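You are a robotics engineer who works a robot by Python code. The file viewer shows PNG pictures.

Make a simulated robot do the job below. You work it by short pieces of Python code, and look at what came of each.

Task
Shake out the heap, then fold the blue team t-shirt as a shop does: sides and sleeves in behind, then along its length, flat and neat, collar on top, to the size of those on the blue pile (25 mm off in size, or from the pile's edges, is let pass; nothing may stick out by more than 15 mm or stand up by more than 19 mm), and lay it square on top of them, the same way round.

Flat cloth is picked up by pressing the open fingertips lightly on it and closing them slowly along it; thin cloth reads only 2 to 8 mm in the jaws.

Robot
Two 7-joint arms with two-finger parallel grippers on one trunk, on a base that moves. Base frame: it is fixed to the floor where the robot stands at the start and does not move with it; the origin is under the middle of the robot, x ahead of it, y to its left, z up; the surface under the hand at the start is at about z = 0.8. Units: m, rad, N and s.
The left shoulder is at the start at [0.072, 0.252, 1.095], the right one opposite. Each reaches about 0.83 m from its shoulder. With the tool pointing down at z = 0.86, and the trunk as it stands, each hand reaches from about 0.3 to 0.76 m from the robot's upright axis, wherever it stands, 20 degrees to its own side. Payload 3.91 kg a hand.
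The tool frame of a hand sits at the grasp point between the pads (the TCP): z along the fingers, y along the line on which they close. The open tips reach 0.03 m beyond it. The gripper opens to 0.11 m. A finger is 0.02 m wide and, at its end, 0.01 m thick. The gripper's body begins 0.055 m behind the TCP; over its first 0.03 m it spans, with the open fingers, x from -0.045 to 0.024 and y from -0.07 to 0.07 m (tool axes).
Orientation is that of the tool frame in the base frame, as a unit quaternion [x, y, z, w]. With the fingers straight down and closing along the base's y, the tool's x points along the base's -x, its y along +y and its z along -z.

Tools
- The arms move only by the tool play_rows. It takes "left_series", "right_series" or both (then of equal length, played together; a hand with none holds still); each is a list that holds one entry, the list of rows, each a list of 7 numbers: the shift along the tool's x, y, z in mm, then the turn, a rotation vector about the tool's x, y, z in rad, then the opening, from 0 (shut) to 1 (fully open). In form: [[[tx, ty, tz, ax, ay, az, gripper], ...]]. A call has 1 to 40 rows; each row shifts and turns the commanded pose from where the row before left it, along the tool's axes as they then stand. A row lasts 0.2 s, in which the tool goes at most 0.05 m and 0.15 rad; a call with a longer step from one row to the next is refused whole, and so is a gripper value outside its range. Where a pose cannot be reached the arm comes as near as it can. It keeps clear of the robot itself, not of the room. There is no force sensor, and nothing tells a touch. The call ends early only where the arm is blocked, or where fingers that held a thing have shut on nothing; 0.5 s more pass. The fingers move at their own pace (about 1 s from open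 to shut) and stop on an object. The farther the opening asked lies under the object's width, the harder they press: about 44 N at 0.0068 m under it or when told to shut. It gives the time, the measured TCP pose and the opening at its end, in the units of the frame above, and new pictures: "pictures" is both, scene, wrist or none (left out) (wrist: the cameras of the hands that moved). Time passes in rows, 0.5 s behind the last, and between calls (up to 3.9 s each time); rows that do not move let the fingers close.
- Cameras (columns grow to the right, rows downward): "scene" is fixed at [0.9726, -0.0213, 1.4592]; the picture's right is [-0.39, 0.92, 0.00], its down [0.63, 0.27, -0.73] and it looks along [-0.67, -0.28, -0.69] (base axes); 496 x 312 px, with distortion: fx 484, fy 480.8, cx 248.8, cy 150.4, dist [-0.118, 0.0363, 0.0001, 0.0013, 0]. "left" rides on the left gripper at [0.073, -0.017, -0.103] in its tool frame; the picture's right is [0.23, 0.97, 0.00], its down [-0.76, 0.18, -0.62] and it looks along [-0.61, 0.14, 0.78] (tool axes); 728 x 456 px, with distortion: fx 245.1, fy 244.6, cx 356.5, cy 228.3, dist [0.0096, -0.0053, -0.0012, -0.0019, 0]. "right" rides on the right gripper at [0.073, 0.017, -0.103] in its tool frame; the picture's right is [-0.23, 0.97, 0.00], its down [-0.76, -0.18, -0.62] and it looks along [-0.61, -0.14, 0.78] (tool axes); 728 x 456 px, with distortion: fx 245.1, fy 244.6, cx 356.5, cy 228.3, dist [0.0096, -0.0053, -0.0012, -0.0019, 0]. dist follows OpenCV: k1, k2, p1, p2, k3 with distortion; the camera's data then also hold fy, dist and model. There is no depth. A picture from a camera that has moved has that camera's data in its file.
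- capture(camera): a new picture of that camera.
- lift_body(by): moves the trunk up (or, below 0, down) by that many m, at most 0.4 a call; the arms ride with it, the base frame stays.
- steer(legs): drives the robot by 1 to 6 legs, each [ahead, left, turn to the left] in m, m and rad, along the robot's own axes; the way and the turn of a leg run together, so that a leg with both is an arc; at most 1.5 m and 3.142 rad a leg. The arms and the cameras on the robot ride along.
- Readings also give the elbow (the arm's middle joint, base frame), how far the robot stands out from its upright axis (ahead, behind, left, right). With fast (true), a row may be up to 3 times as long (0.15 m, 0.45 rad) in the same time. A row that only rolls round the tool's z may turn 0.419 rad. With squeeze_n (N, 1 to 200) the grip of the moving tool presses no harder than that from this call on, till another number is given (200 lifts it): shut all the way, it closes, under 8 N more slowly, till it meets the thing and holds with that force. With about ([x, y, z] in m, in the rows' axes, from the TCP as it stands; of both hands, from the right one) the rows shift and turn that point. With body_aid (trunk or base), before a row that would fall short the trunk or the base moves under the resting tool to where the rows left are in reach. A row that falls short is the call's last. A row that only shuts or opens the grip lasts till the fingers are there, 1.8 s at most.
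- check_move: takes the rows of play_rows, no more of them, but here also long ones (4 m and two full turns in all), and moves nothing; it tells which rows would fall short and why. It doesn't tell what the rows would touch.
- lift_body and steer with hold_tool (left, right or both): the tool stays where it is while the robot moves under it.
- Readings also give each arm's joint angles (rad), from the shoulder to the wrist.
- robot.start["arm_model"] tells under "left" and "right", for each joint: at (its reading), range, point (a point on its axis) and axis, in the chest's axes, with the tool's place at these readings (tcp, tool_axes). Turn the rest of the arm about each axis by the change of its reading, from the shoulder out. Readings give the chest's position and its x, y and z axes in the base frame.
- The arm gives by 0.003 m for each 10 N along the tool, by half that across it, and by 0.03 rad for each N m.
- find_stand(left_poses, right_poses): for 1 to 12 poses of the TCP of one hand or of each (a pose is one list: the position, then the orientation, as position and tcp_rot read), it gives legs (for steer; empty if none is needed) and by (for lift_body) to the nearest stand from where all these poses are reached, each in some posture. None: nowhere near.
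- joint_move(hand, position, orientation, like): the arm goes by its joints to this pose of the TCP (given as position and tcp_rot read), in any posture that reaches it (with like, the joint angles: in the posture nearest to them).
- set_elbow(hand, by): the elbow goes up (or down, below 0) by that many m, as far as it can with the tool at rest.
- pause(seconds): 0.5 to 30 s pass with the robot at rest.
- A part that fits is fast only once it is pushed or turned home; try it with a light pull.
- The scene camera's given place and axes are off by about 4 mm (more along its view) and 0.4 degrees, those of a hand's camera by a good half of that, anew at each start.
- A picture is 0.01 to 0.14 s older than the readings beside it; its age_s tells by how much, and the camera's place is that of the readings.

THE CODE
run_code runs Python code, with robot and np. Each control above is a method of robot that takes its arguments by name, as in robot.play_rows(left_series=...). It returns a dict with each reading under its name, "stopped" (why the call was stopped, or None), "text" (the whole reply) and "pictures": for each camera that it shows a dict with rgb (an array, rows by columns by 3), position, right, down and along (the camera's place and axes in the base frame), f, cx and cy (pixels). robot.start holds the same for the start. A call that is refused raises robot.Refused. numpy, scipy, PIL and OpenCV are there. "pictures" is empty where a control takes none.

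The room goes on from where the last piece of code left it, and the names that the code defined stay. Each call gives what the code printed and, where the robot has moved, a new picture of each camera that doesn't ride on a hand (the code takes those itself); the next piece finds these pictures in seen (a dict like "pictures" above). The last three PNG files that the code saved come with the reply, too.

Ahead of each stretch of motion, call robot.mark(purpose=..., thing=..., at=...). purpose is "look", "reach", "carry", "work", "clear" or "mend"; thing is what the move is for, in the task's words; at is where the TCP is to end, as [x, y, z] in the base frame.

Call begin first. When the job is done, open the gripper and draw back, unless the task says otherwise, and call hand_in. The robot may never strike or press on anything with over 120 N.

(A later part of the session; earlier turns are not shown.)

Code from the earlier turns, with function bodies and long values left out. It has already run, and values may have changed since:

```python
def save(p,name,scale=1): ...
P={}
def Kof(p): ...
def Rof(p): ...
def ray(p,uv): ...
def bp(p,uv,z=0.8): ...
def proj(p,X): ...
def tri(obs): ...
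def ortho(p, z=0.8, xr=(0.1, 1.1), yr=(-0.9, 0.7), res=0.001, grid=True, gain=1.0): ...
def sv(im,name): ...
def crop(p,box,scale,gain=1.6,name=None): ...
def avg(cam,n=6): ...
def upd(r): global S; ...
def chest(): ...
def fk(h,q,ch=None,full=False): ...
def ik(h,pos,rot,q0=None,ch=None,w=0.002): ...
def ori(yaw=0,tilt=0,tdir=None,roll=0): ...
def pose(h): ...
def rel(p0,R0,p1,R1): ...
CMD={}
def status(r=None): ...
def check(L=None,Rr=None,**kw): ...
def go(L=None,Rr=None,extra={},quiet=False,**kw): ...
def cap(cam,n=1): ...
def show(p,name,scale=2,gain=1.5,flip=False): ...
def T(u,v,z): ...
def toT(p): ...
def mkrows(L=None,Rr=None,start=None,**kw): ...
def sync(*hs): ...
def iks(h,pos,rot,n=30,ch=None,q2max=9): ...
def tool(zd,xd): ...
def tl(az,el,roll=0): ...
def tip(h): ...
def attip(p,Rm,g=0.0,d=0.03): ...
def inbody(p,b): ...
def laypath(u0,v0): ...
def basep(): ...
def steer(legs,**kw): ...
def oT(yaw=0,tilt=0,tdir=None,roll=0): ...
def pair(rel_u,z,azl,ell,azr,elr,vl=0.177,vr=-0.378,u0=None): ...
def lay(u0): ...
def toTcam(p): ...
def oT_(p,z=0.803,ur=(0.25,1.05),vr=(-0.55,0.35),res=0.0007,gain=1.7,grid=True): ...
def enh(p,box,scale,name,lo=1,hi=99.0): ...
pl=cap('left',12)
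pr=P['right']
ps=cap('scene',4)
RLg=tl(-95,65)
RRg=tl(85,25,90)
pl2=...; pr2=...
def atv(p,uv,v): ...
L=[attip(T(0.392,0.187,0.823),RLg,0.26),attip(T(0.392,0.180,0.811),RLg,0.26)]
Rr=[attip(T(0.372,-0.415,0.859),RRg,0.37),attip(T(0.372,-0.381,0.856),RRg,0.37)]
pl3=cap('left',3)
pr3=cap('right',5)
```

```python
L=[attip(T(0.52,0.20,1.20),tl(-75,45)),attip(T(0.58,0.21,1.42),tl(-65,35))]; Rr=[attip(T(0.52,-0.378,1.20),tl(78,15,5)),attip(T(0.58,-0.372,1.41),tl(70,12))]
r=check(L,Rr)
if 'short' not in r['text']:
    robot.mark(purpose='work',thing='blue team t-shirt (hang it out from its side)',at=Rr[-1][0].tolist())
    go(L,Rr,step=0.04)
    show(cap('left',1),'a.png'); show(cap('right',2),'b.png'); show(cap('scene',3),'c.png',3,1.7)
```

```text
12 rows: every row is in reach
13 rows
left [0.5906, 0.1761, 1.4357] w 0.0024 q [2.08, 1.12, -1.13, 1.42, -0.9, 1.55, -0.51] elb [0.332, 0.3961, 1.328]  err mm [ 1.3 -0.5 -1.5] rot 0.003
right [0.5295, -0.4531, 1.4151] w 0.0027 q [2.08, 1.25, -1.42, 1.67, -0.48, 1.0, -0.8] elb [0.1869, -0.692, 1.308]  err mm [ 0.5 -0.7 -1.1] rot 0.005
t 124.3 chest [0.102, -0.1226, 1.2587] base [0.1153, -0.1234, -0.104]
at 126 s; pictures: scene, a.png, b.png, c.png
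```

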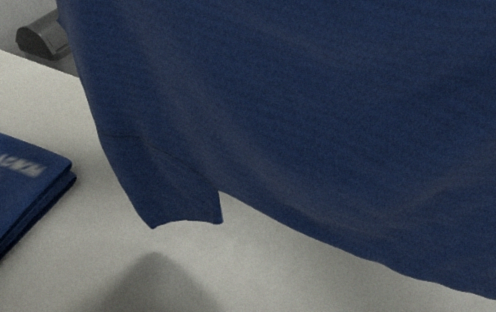

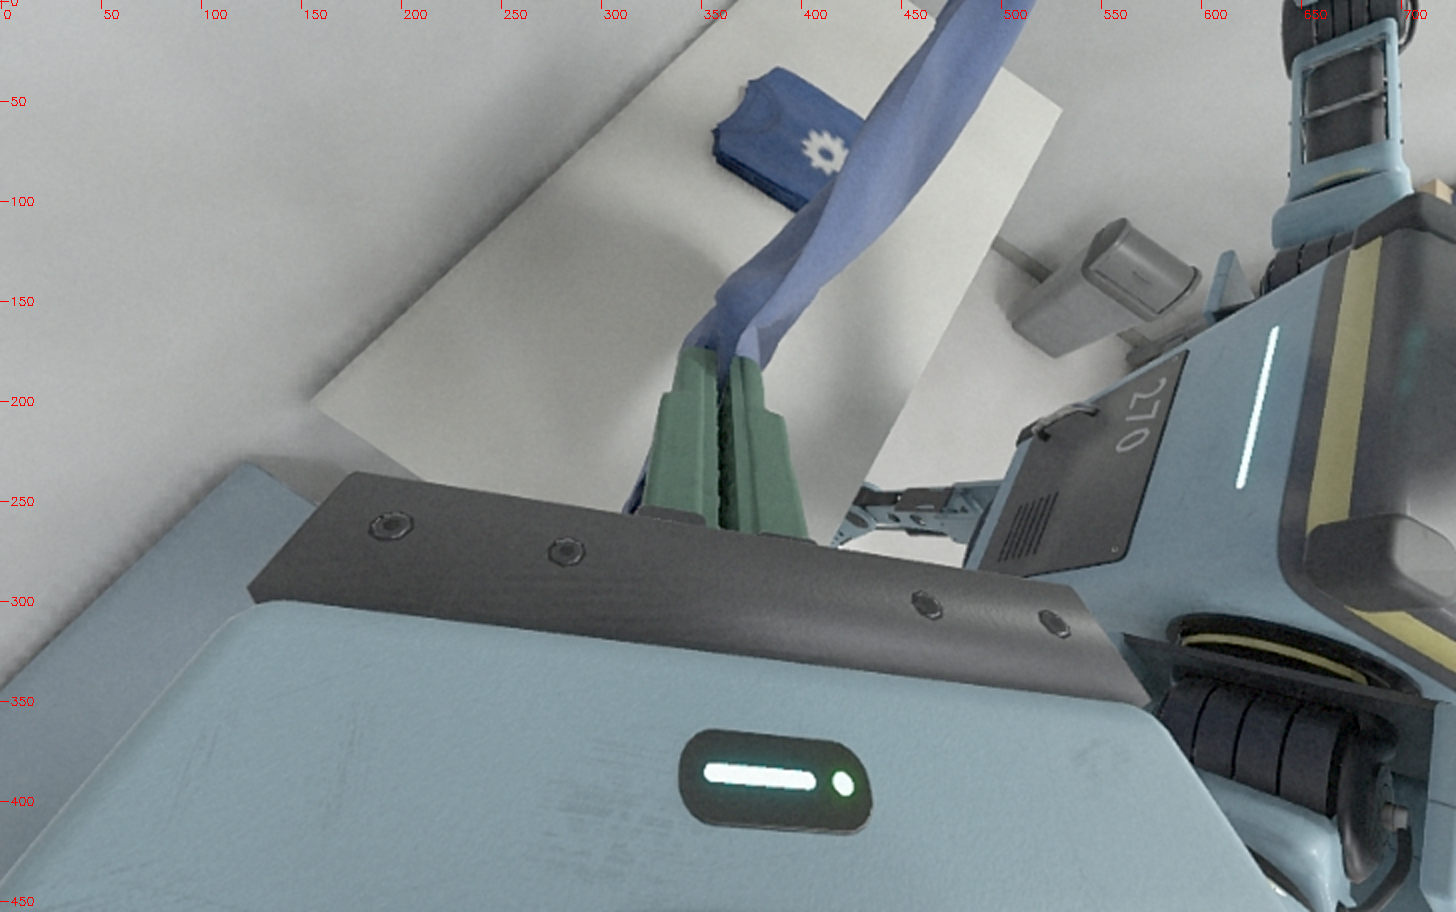

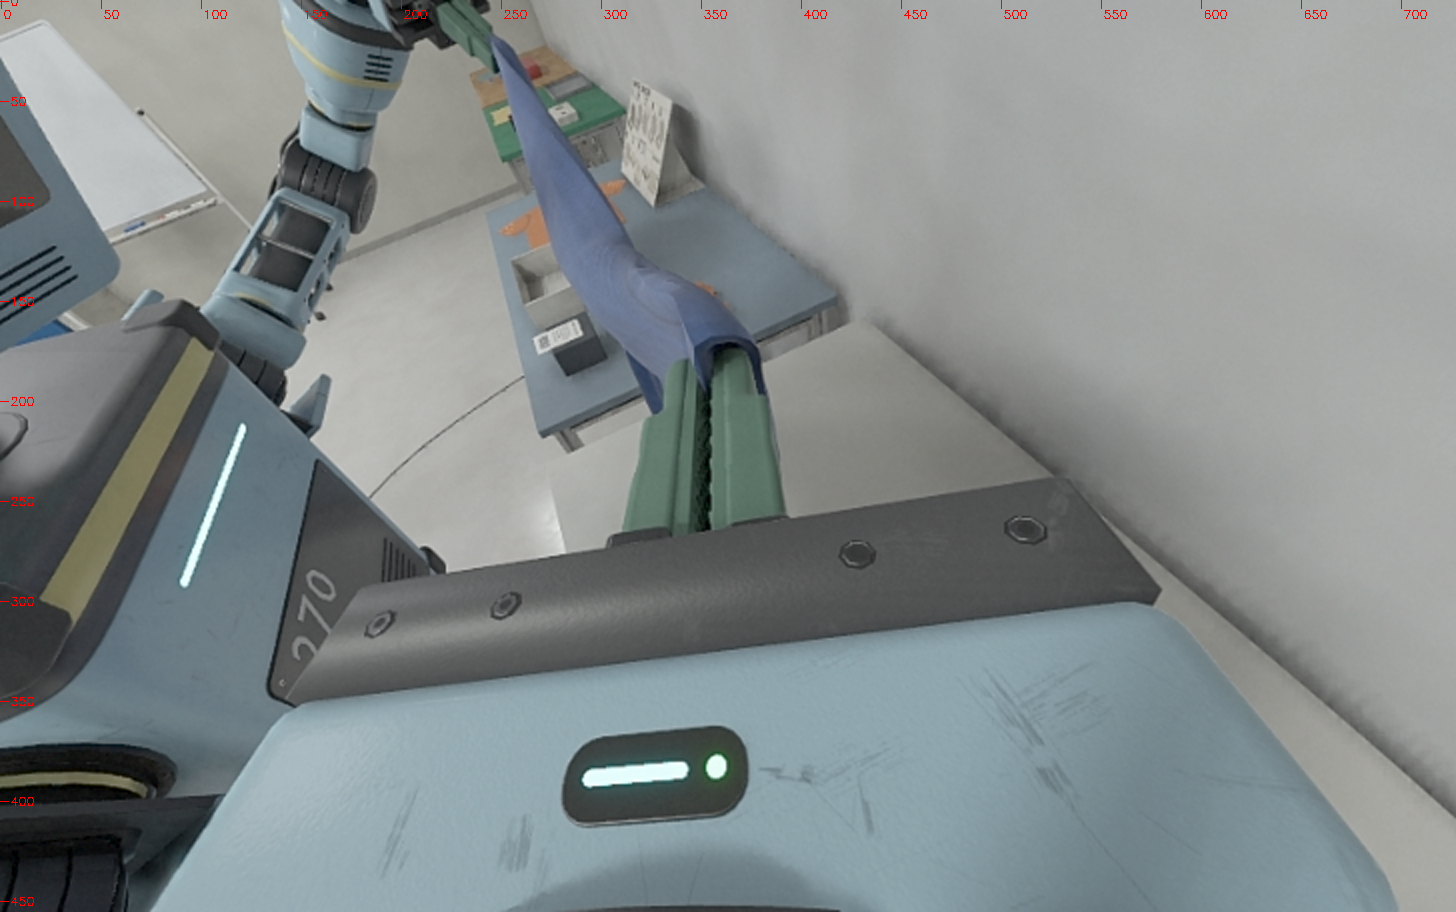

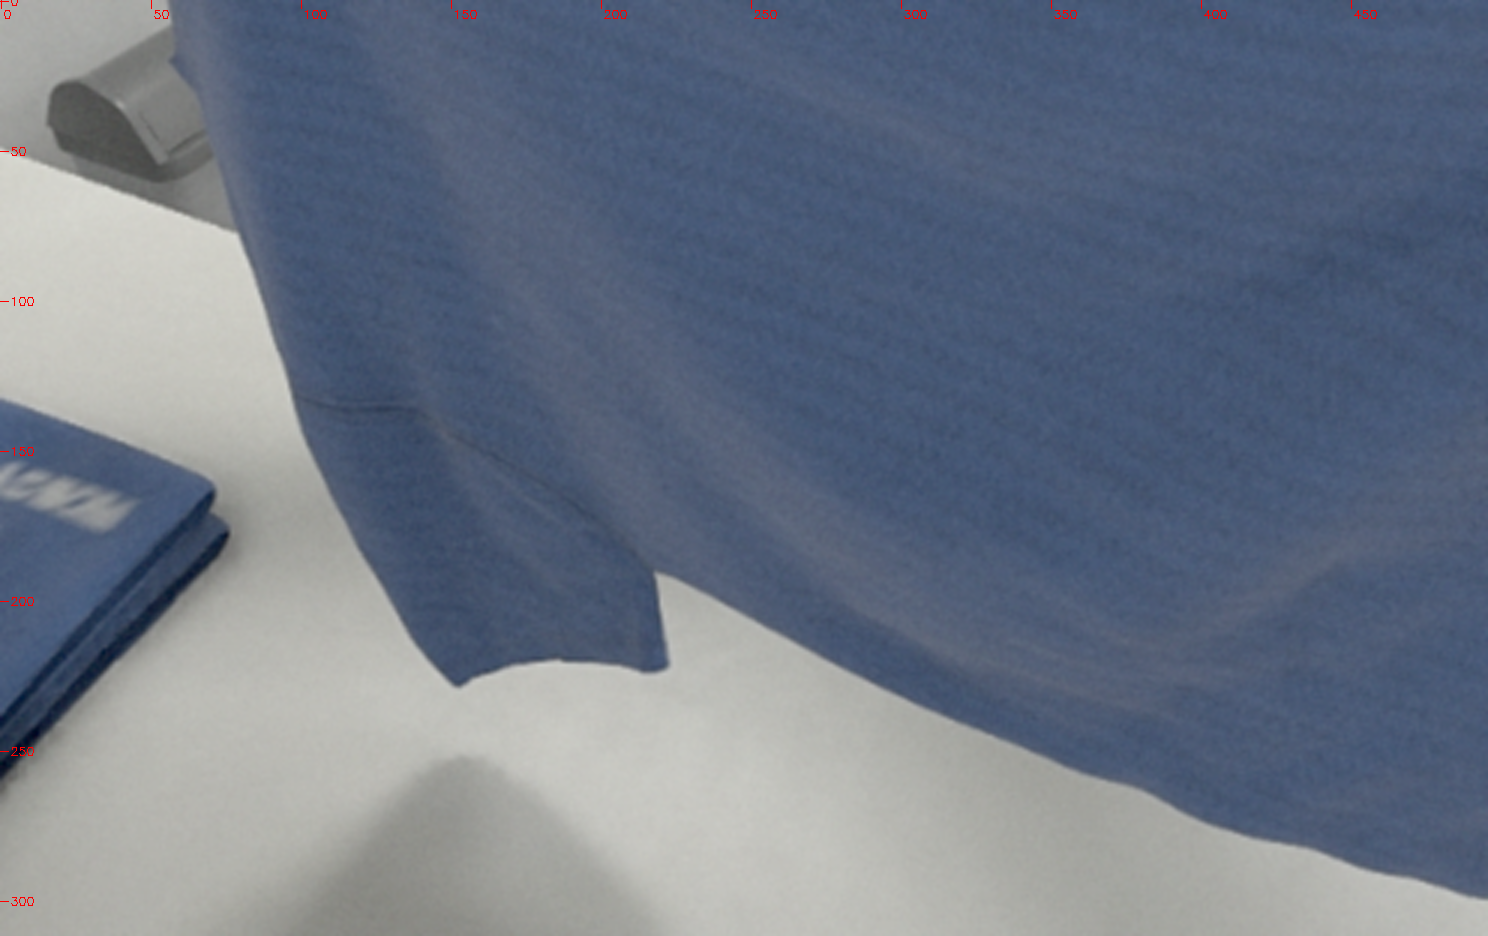

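```python
def lay2(u0,vl=0.215,vr=-0.377):
    L=[attip(T(u0+0.755,vl,1.405),tl(-30,12)),attip(T(u0+0.68,vl,1.305),tl(-40,25)),attip(T(u0+0.43,vl,1.06),tl(-70,45)),attip(T(u0+0.175,vl,0.825),tl(-90,55))]
    Rr=[attip(T(u0+0.755,vr,1.385),tl(28,5)),attip(T(u0+0.68,vr,1.285),tl(40,10)),attip(T(u0+0.43,vr,1.045),tl(72,20)),attip(T(u0+0.19,vr,0.83),tl(88,28,-15))]
    return L,Rr
r=check(*lay2(0.126))
```

```text
26 rows: every row is in reach
at 126 s; pictures: scene
```

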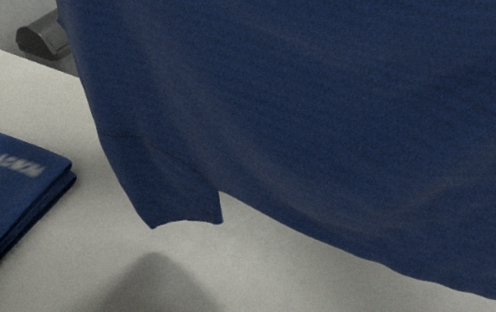

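```python
robot.mark(purpose='carry',thing='blue team t-shirt (out over the table)',at=T(0.925,-0.377,1.385).tolist())
r=steer([[0.045,0.0,0.0]])
ub=toT(basep()[0])[0]
L,Rr=lay2(ub)
L[-1]=attip(T(0.342,0.215,0.82),tl(-90,55)); Rr[-1]=attip(T(0.362,-0.377,0.828),tl(88,33))
r=check(L,Rr)
if 'short' not in r['text']:
    go(L[:1],Rr[:1],step=0.03,quiet=True)
    show(cap('left',1),'a.png')
```

```text
left [0.6323, 0.1714, 1.4373] w 0.0024 q [2.08, 1.12, -1.13, 1.42, -0.9, 1.55, -0.51] elb [0.376, 0.3909, 1.328]  err mm [0. 0. 0.] rot 0.000
right [0.572, -0.4581, 1.4175] w 0.0027 q [2.08, 1.24, -1.42, 1.66, -0.47, 1.01, -0.81] elb [0.232, -0.697, 1.3079]  err mm [0. 0. 0.] rot 0.000
t 127.5 chest [0.1451, -0.1269, 1.2587] base [0.1609, -0.1288, -0.101]
base in table frame [ 0.173 -0.113  0.   ] -0.005 stands out [0.48, 0.28, 0.61, 0.62]
26 rows: every row is in reach
at 131 s; pictures: scene, a.png
```

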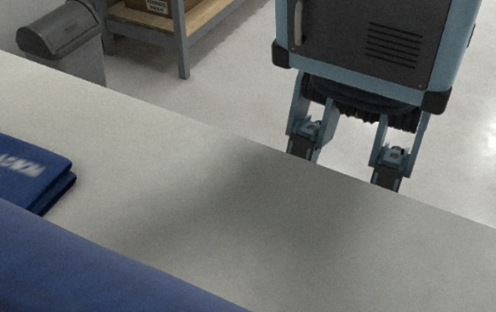

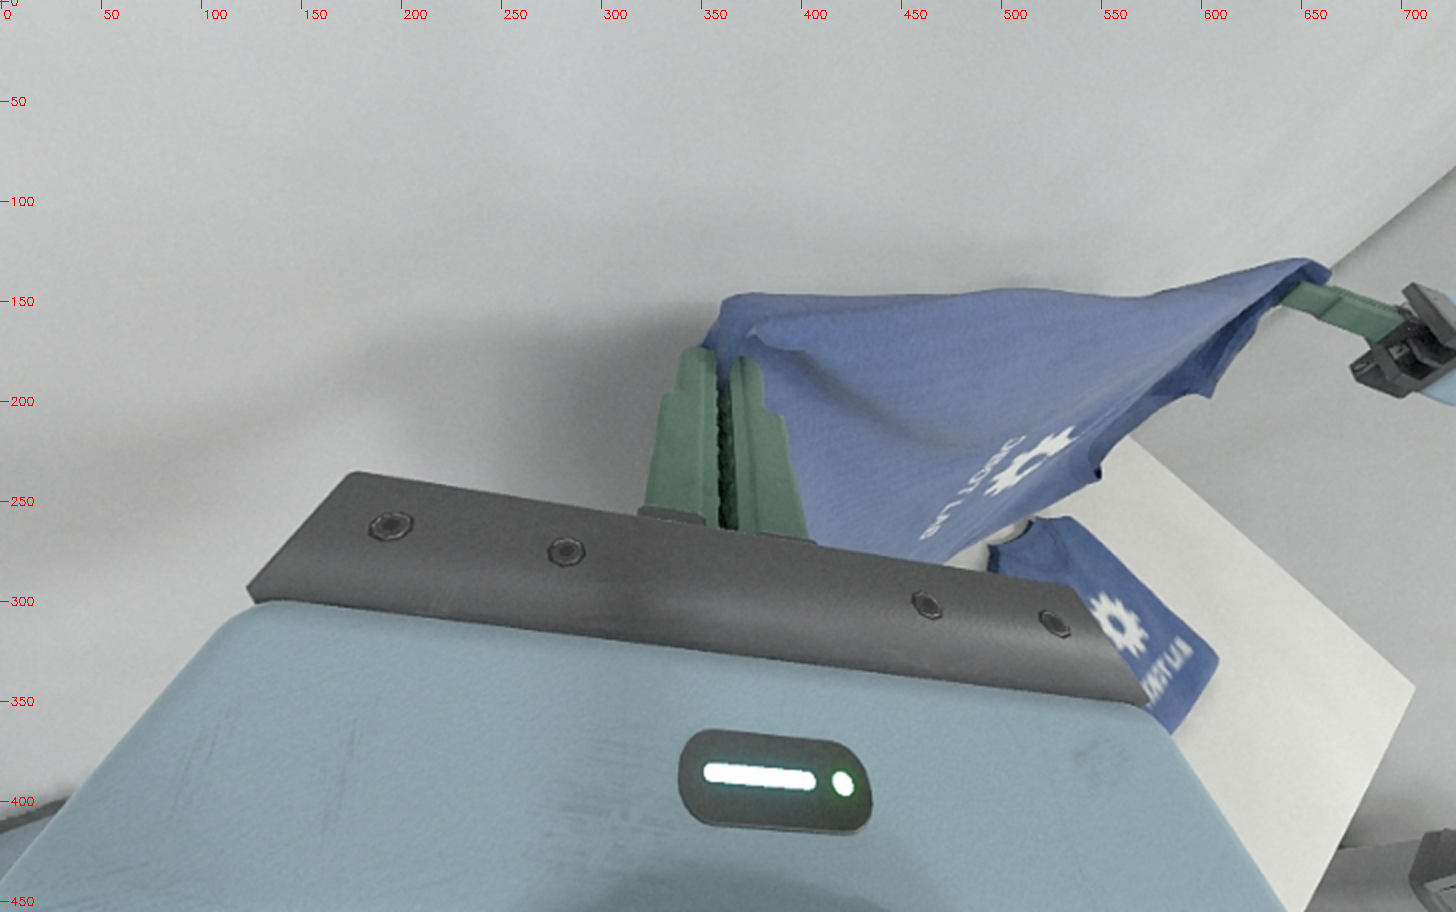

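```python
robot.mark(purpose='work',thing='blue team t-shirt (lay it flat, face down)',at=Rr[-1][0].tolist())
go(L[1:],Rr[1:],step=0.048)
sv(oT_(cap('scene',3)),'a.png'); show(cap('left',1),'b.png'); show(cap('right',3),'c.png')
```

```text
18 rows
left [0.3636, 0.1988, 0.8446] w 0.0024 q [0.82, 1.59, -1.68, 2.12, -1.25, 0.48, -1.58] elb [0.238, 0.452, 1.2359]  err mm [0.9 0.4 0. ] rot 0.002
right [0.3216, -0.4339, 0.8439] w 0.0027 q [0.69, 1.42, -1.58, 1.95, -0.48, 0.57, -2.26] elb [0.1461, -0.7069, 1.188]  err mm [ 0.7  1.  -0.4] rot 0.005
t 135.2 chest [0.1456, -0.1271, 1.2593] base [0.1609, -0.1288, -0.101]
at 135 s; pictures: scene, a.png, b.png, c.png
```

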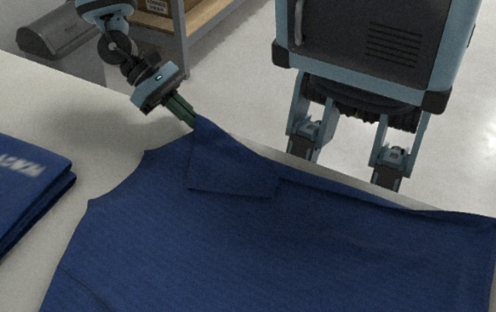

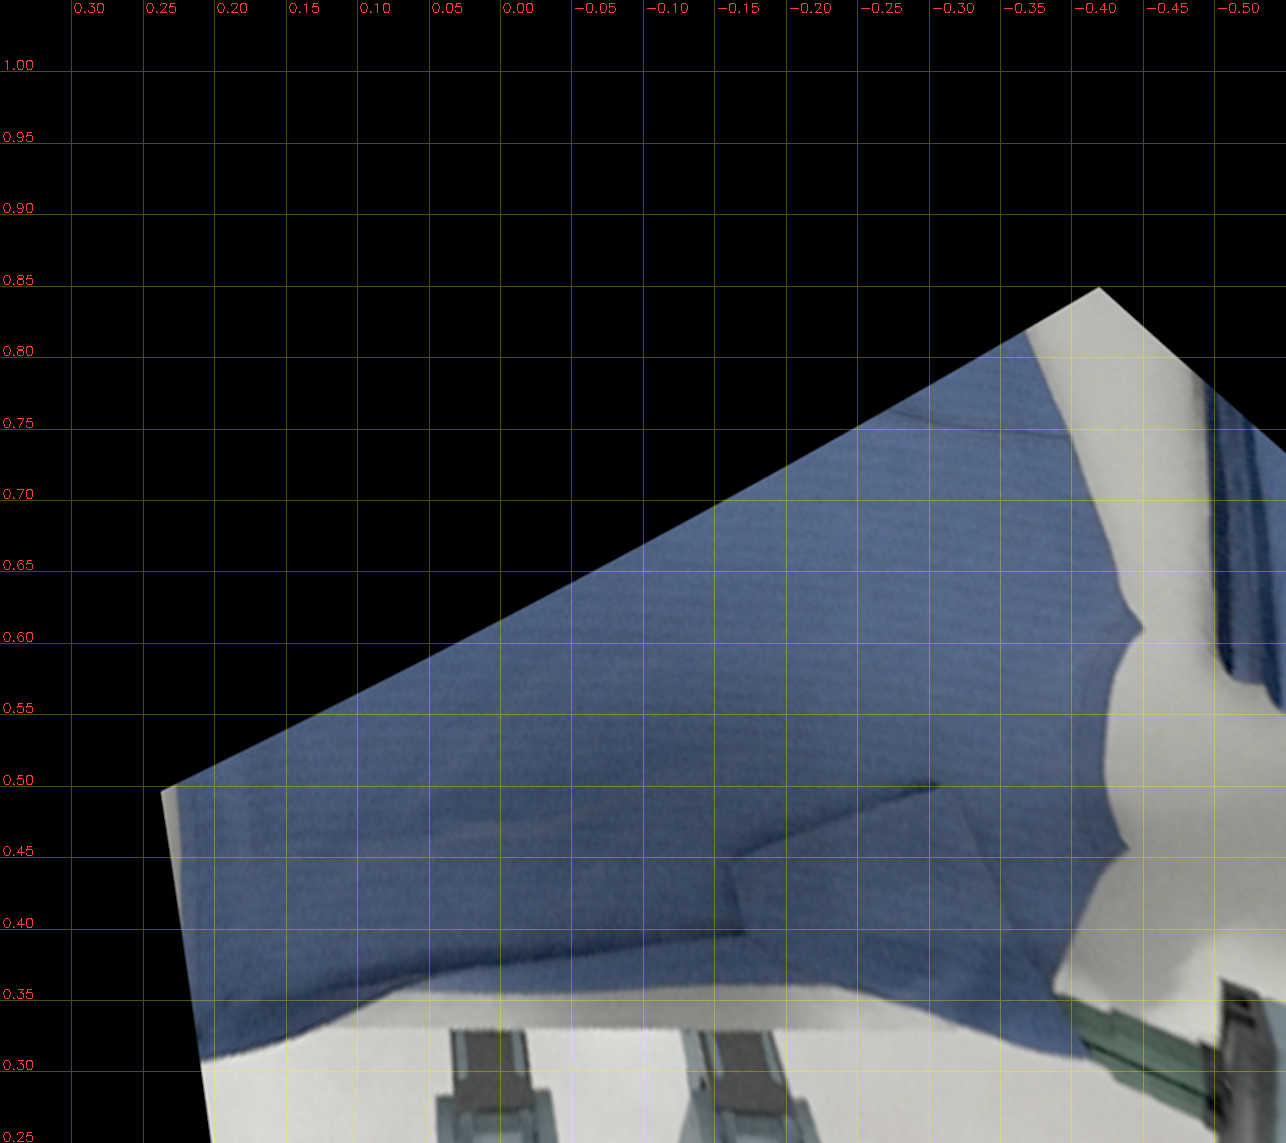

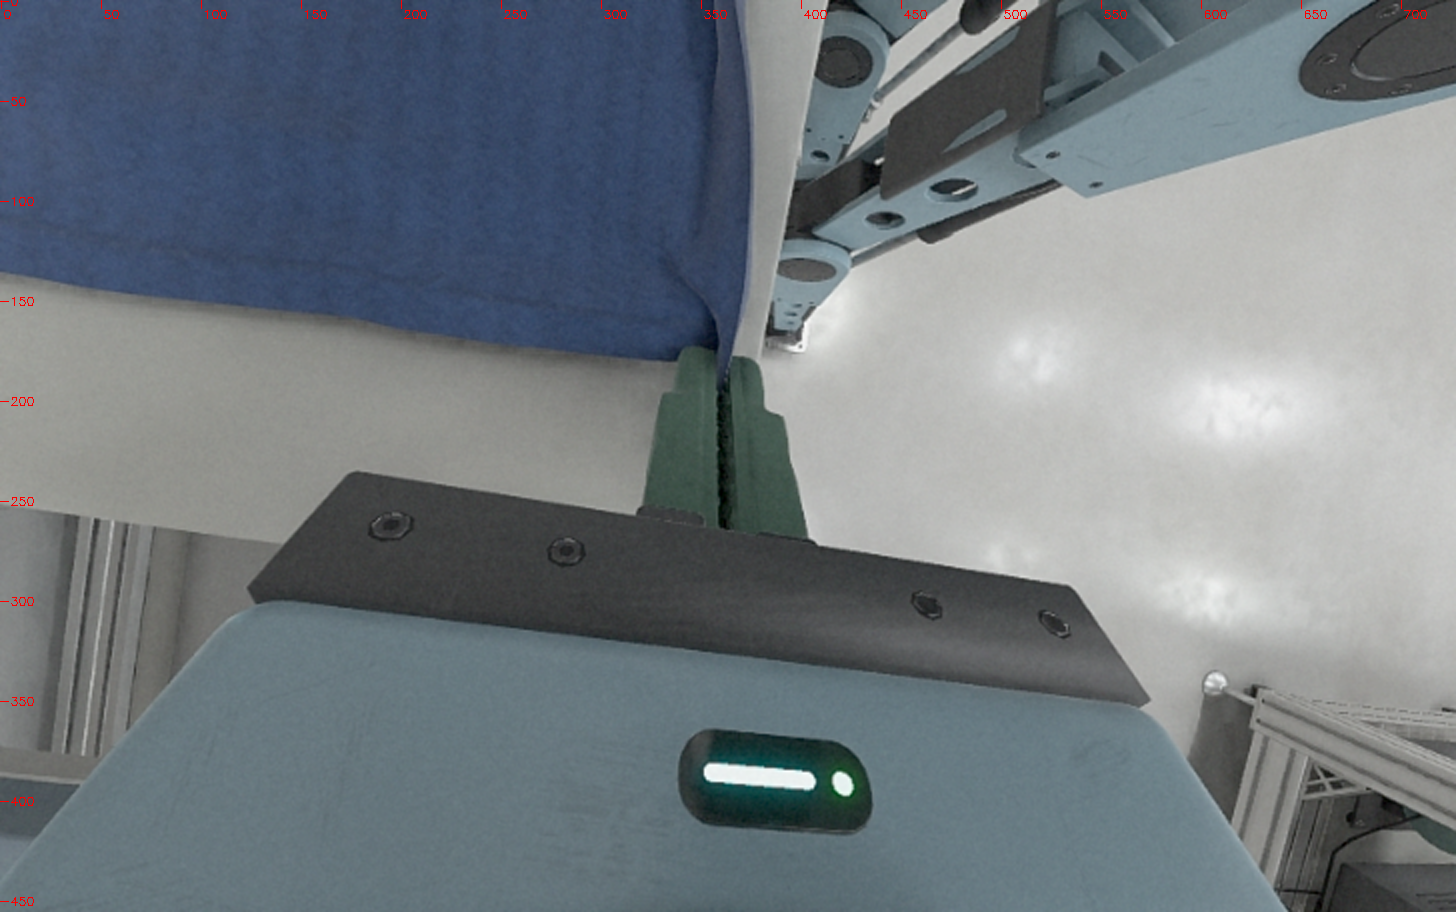

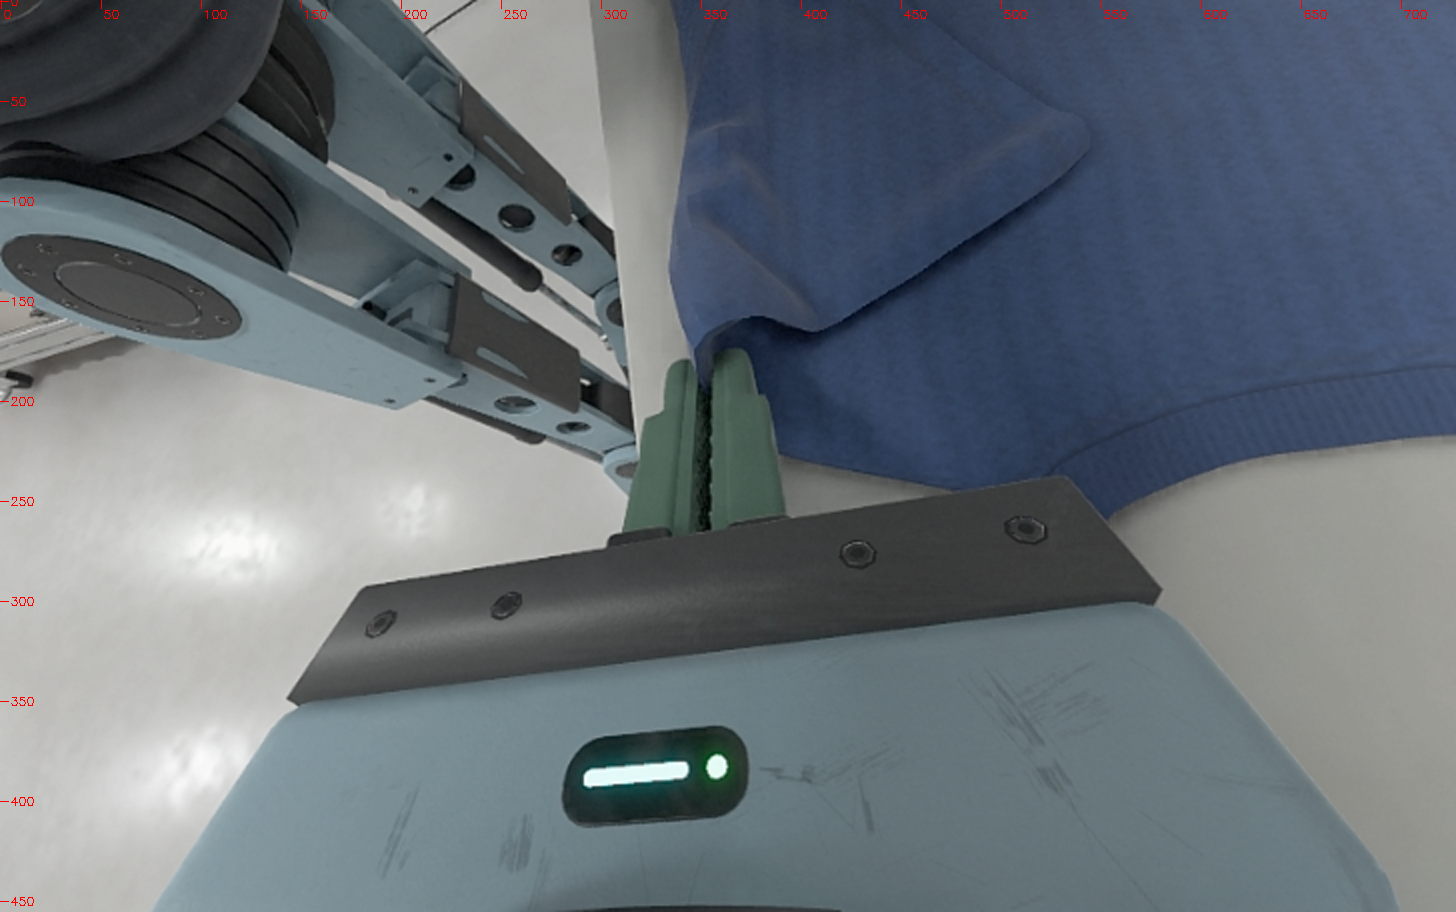

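```python
P6=dict(P)
pR,RR=CMD['right']
Rr=[(pR,RR,0.22),(pR-0.055*RR[:,2],RR,0.3),(T(0.50,-0.43,1.01),tl(85,27),0.35)]
r=check(None,Rr)
robot.mark(purpose='reach',thing='blue team t-shirt (near sleeve cuff)',at=T(0.49,-0.31,0.84).tolist())
go(None,Rr,ns=[2,2,0])
show(cap('right',6),'a.png',2,1.6); sv(oT_(P['right']),'b.png'); sv(oT_(cap('scene',3)),'c.png')
```

```text
8 rows: every row is in reach
9 rows
left [0.3639, 0.1989, 0.8447] w 0.0024 q [0.82, 1.59, -1.68, 2.12, -1.25, 0.48, -1.58] elb [0.238, 0.452, 1.2359]  err mm [1.2 0.5 0.1] rot 0.002
right [0.4575, -0.4753, 1.0099] w 0.0388 q [0.95, 1.48, -1.26, 1.9, -0.53, 0.93, -1.73] elb [0.154, -0.7121, 1.2219]  err mm [ 1.   0.6 -0.1] rot 0.006
t 137.9 chest [0.1458, -0.127, 1.2593] base [0.161, -0.1288, -0.103]
at 138 s; pictures: scene, a.png, b.png, c.png
```

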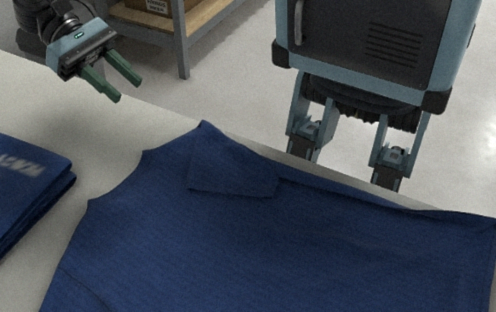

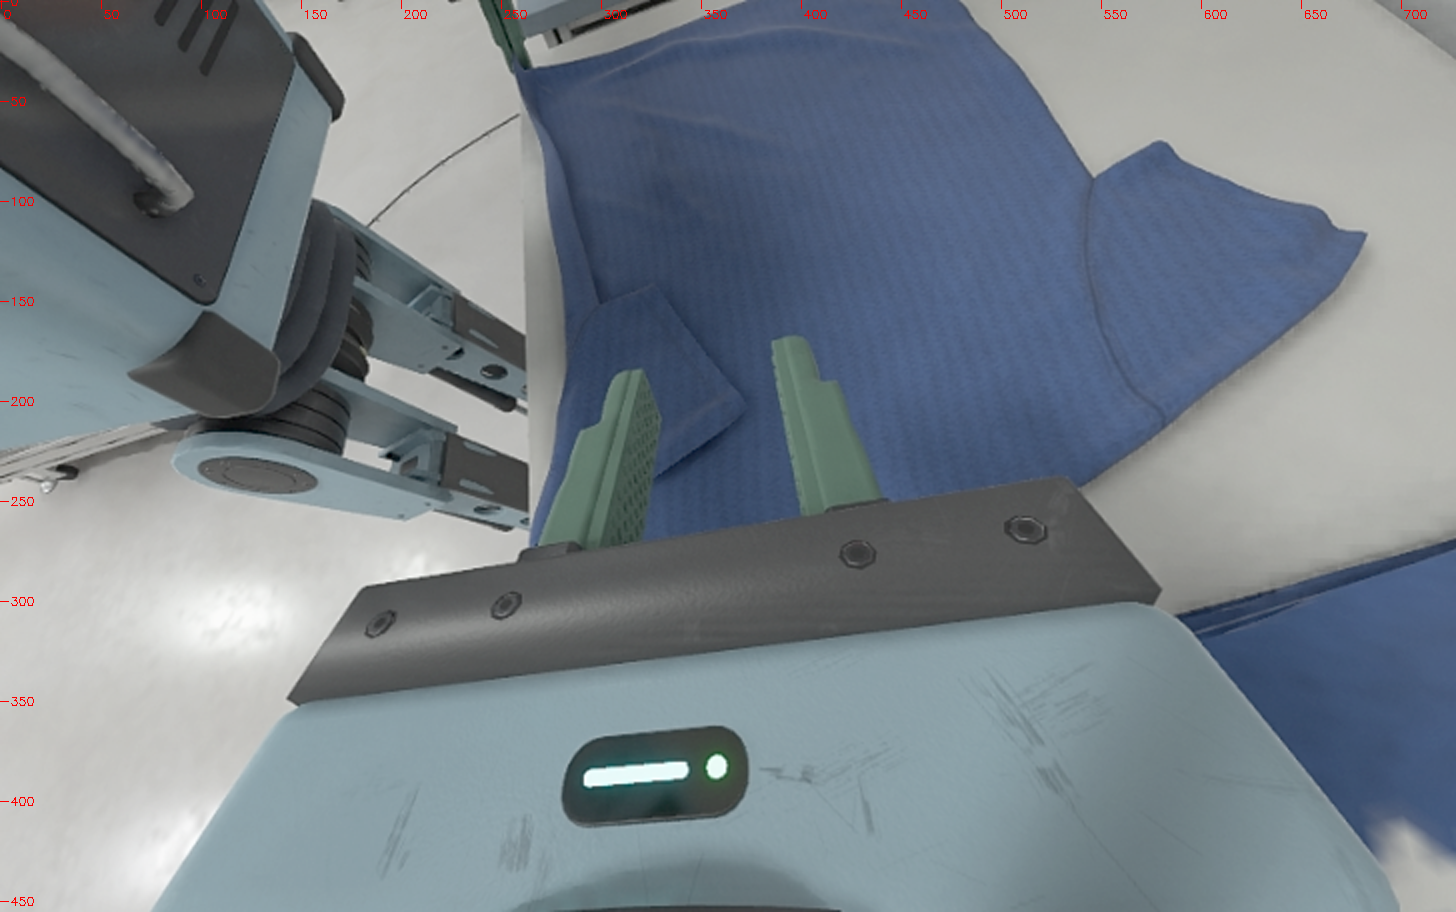

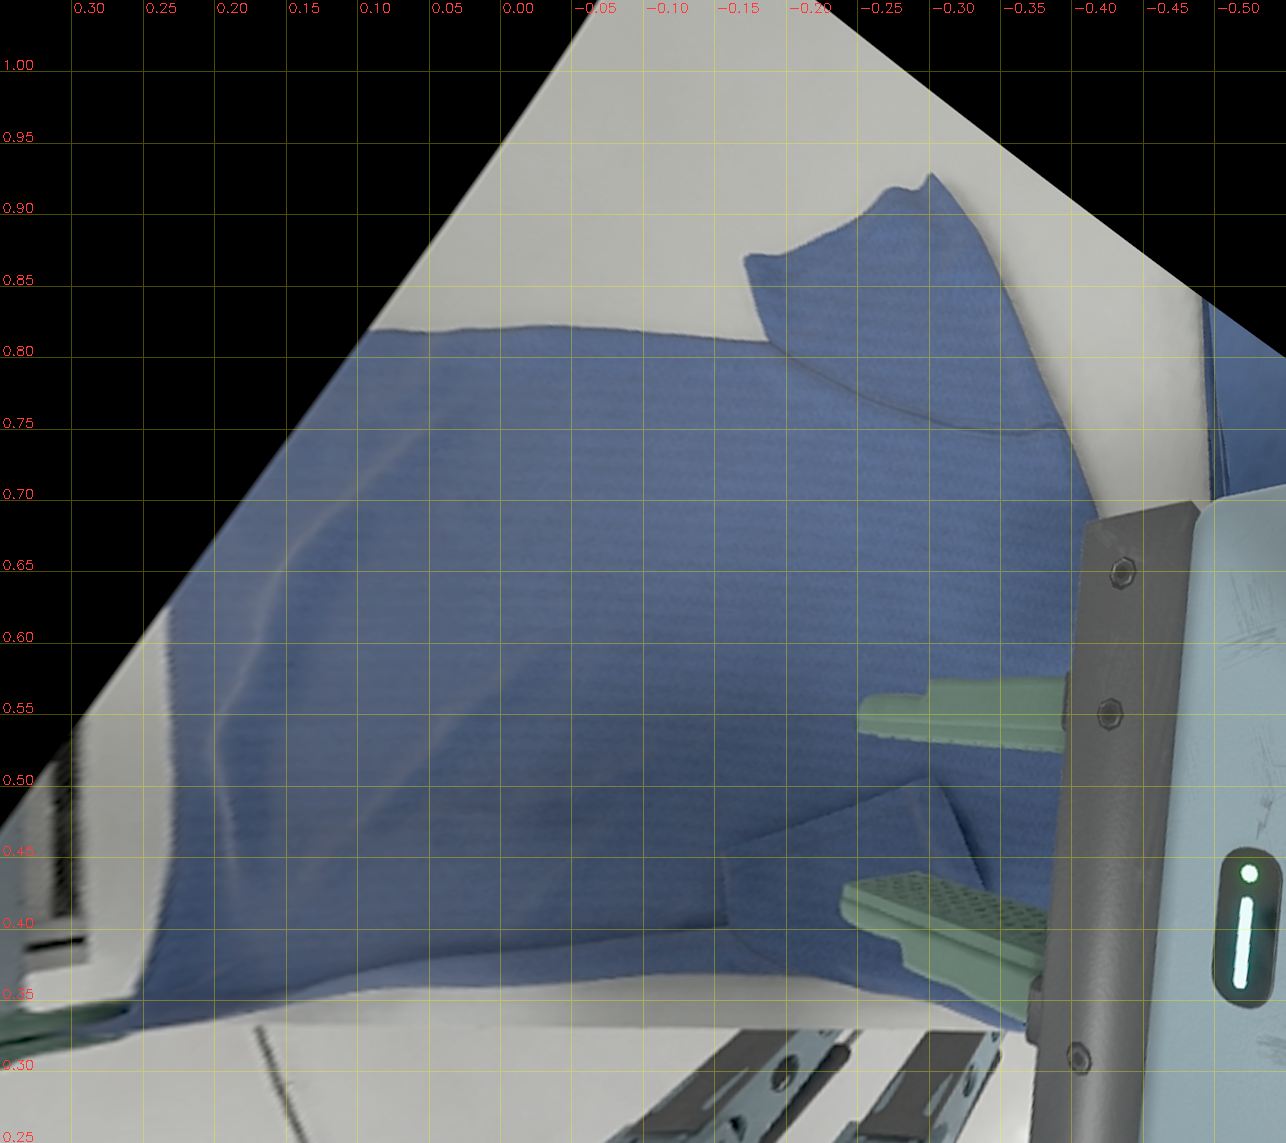

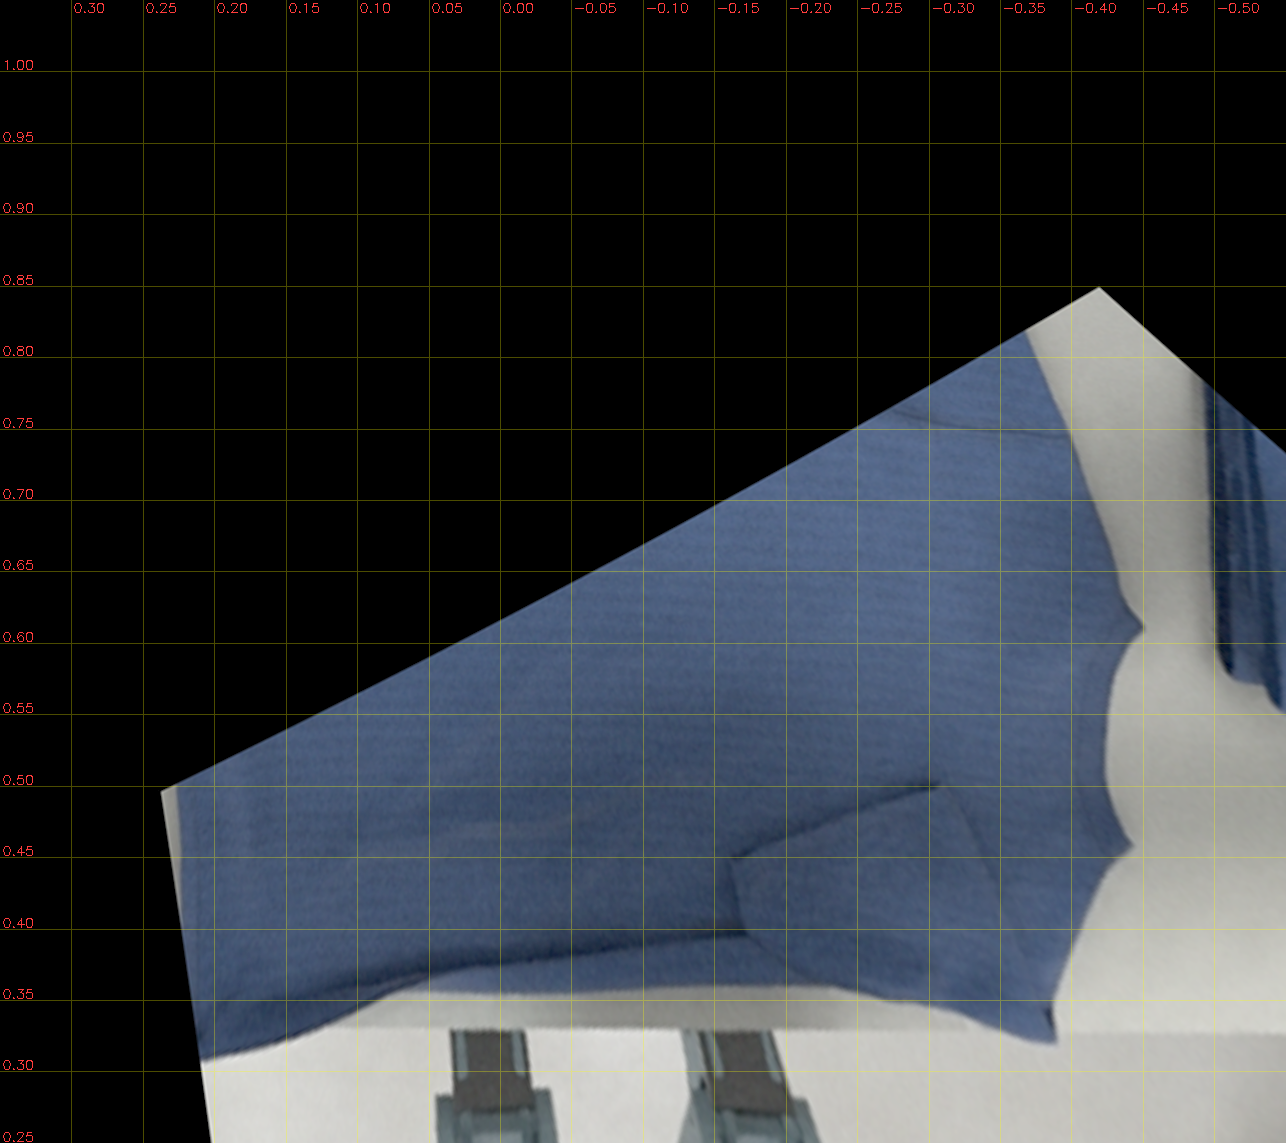

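```python
P7=dict(P)
for nm,obs in {'cuff top':[(P['right'],(372.5,203)),(P['scene'],(187,188))],'cuff bottom':[(P['right'],(326,142.5)),(P['scene'],(274,197))],'armpit':[(P['right'],(299.5,152)),(P['scene'],(279,179))]}.items():
    X,e=tri(obs); print(nm,toT(X).round(4),np.round(e,4))
RRg=tl(24,85)
Rr=[attip(T(0.483,-0.305,0.85),RRg,0.32)]
r=check(None,Rr)
if 'short' not in r['text']:
    go(None,Rr)
    pr=cap('right',8); crop(pr,(240,60,480,260),5,1.7,'a.png'); crop(cap('scene',5),(140,120,300,230),7,2.0,'b.png')
```

```text
cuff top [ 0.5053 -0.3047  0.8086] [0.0005 0.0005]
cuff bottom [ 0.4508 -0.1577  0.806 ] [0.0028 0.0028]
armpit [ 0.4053 -0.1672  0.8093] [0.0007 0.0007]
12 rows: every row is in reach
12 rows
left [0.364, 0.1989, 0.8448] w 0.0024 q [0.82, 1.59, -1.68, 2.12, -1.25, 0.48, -1.58] elb [0.238, 0.452, 1.2359]  err mm [1.3 0.5 0.2] rot 0.002
right [0.4498, -0.3495, 0.88] w 0.0357 q [1.04, 0.86, -1.46, 2.18, -2.22, 1.43, 0.9] elb [0.3031, -0.6319, 1.1112]  err mm [0.7 1.2 0.1] rot 0.004
t 140.8 chest [0.1454, -0.1269, 1.2597] base [0.161, -0.1288, -0.103]
at 141 s; pictures: scene, a.png, b.png
```

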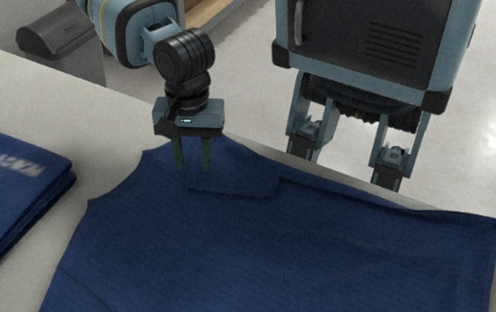

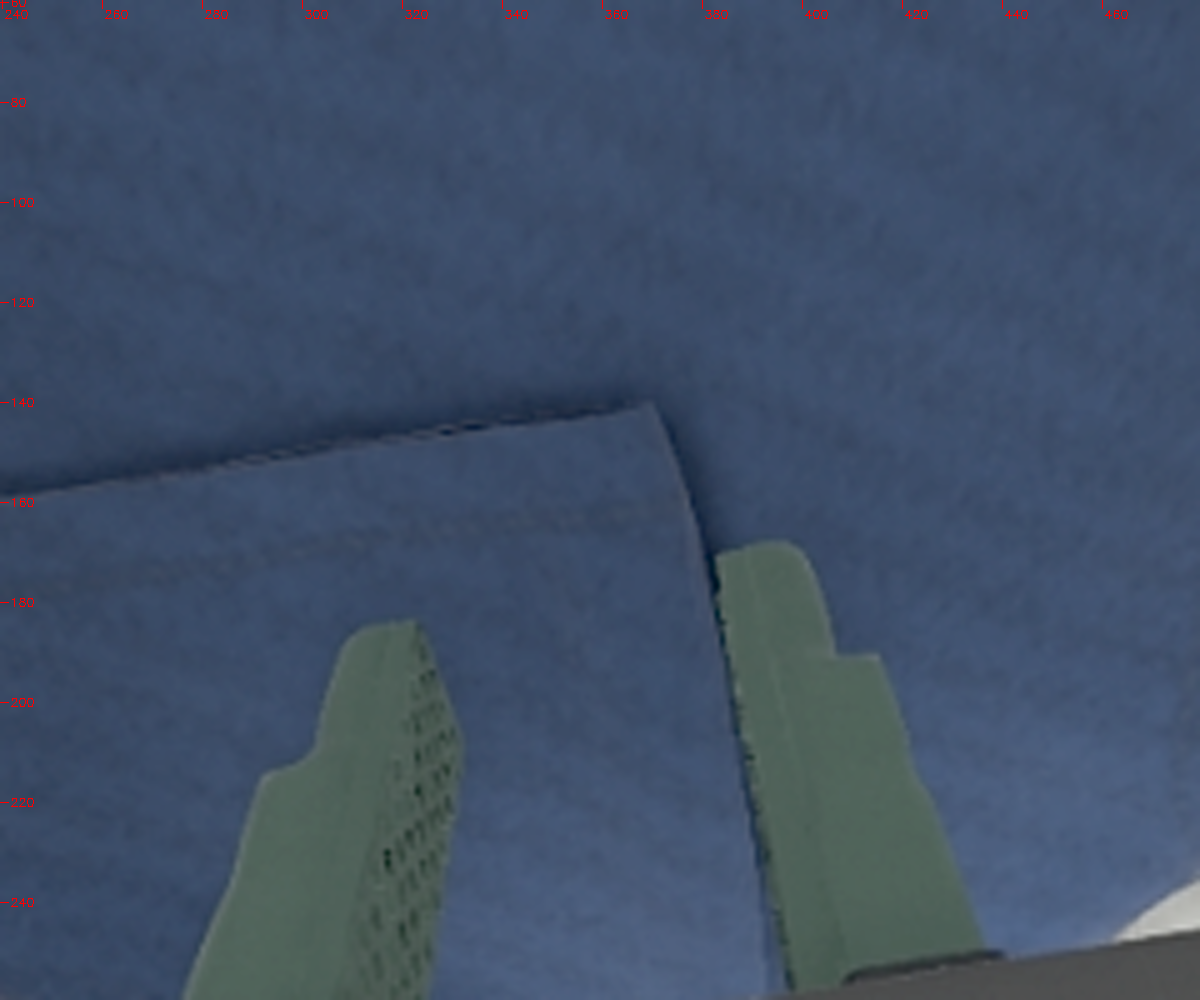

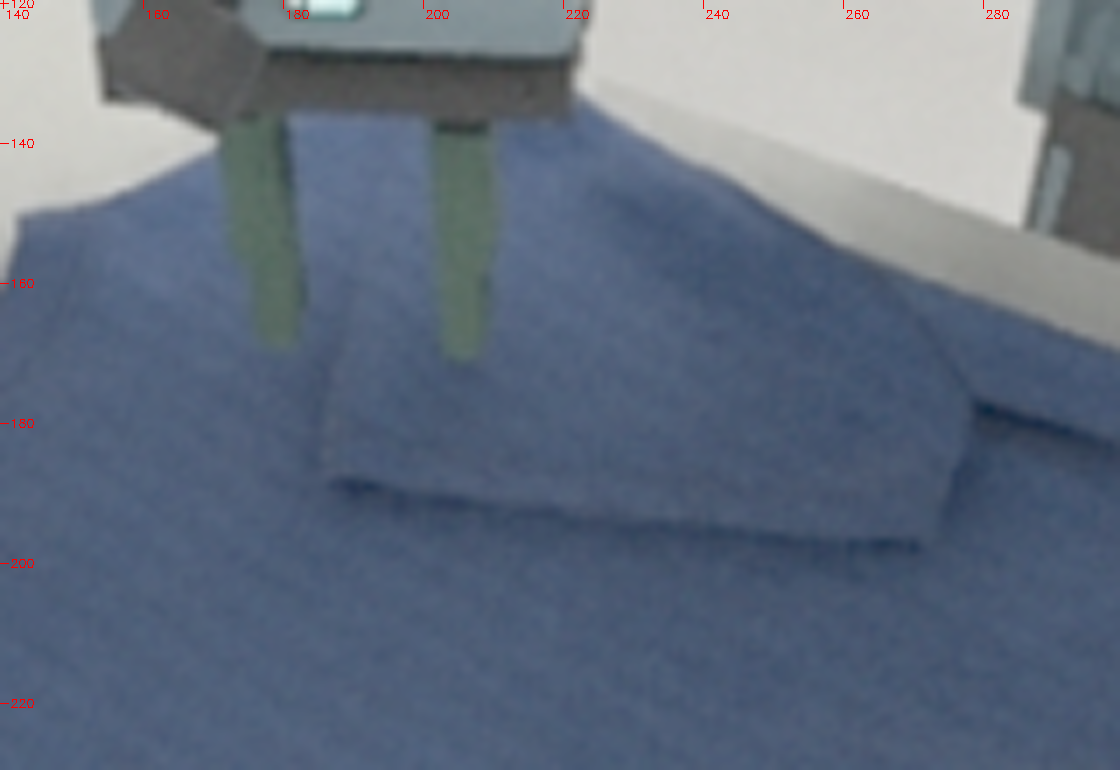

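```python
X,e=tri([(pr,(370,140.5)),(P7['right'],(372.5,203)),(P['scene'],(186,188))]); print(toT(X),e)
c=np.array([0.4835,-0.3006])
go(None,[attip(T(*c,0.815),RRg,0.32),attip(T(*c,0.8045),RRg,0.32)],step=0.02)
print(toT(tip('right')))
pr=cap('right',8); crop(pr,(270,110,440,260),7,1.7,'a.png')
```

```text
[ 0.50486729 -0.30669931  0.8097128 ] [0.0022562040820516714, 0.0012408904888655363, 0.0014153379883749104]
3 rows
left [0.3637, 0.1991, 0.8446] w 0.0024 q [0.82, 1.59, -1.68, 2.12, -1.25, 0.48, -1.58] elb [0.238, 0.452, 1.2359]  err mm [1.  0.7 0. ] rot 0.002
right [0.4508, -0.3451, 0.8357] w 0.0329 q [0.97, 0.82, -1.49, 2.07, -2.3, 1.35, 0.87] elb [0.301, -0.6209, 1.0912]  err mm [0.8 1.3 1.3] rot 0.005
t 141.9 chest [0.1451, -0.1268, 1.2597] base [0.1609, -0.1288, -0.101]
[ 0.48410146 -0.29913901  0.80581074]
at 142 s; pictures: scene, a.png
```

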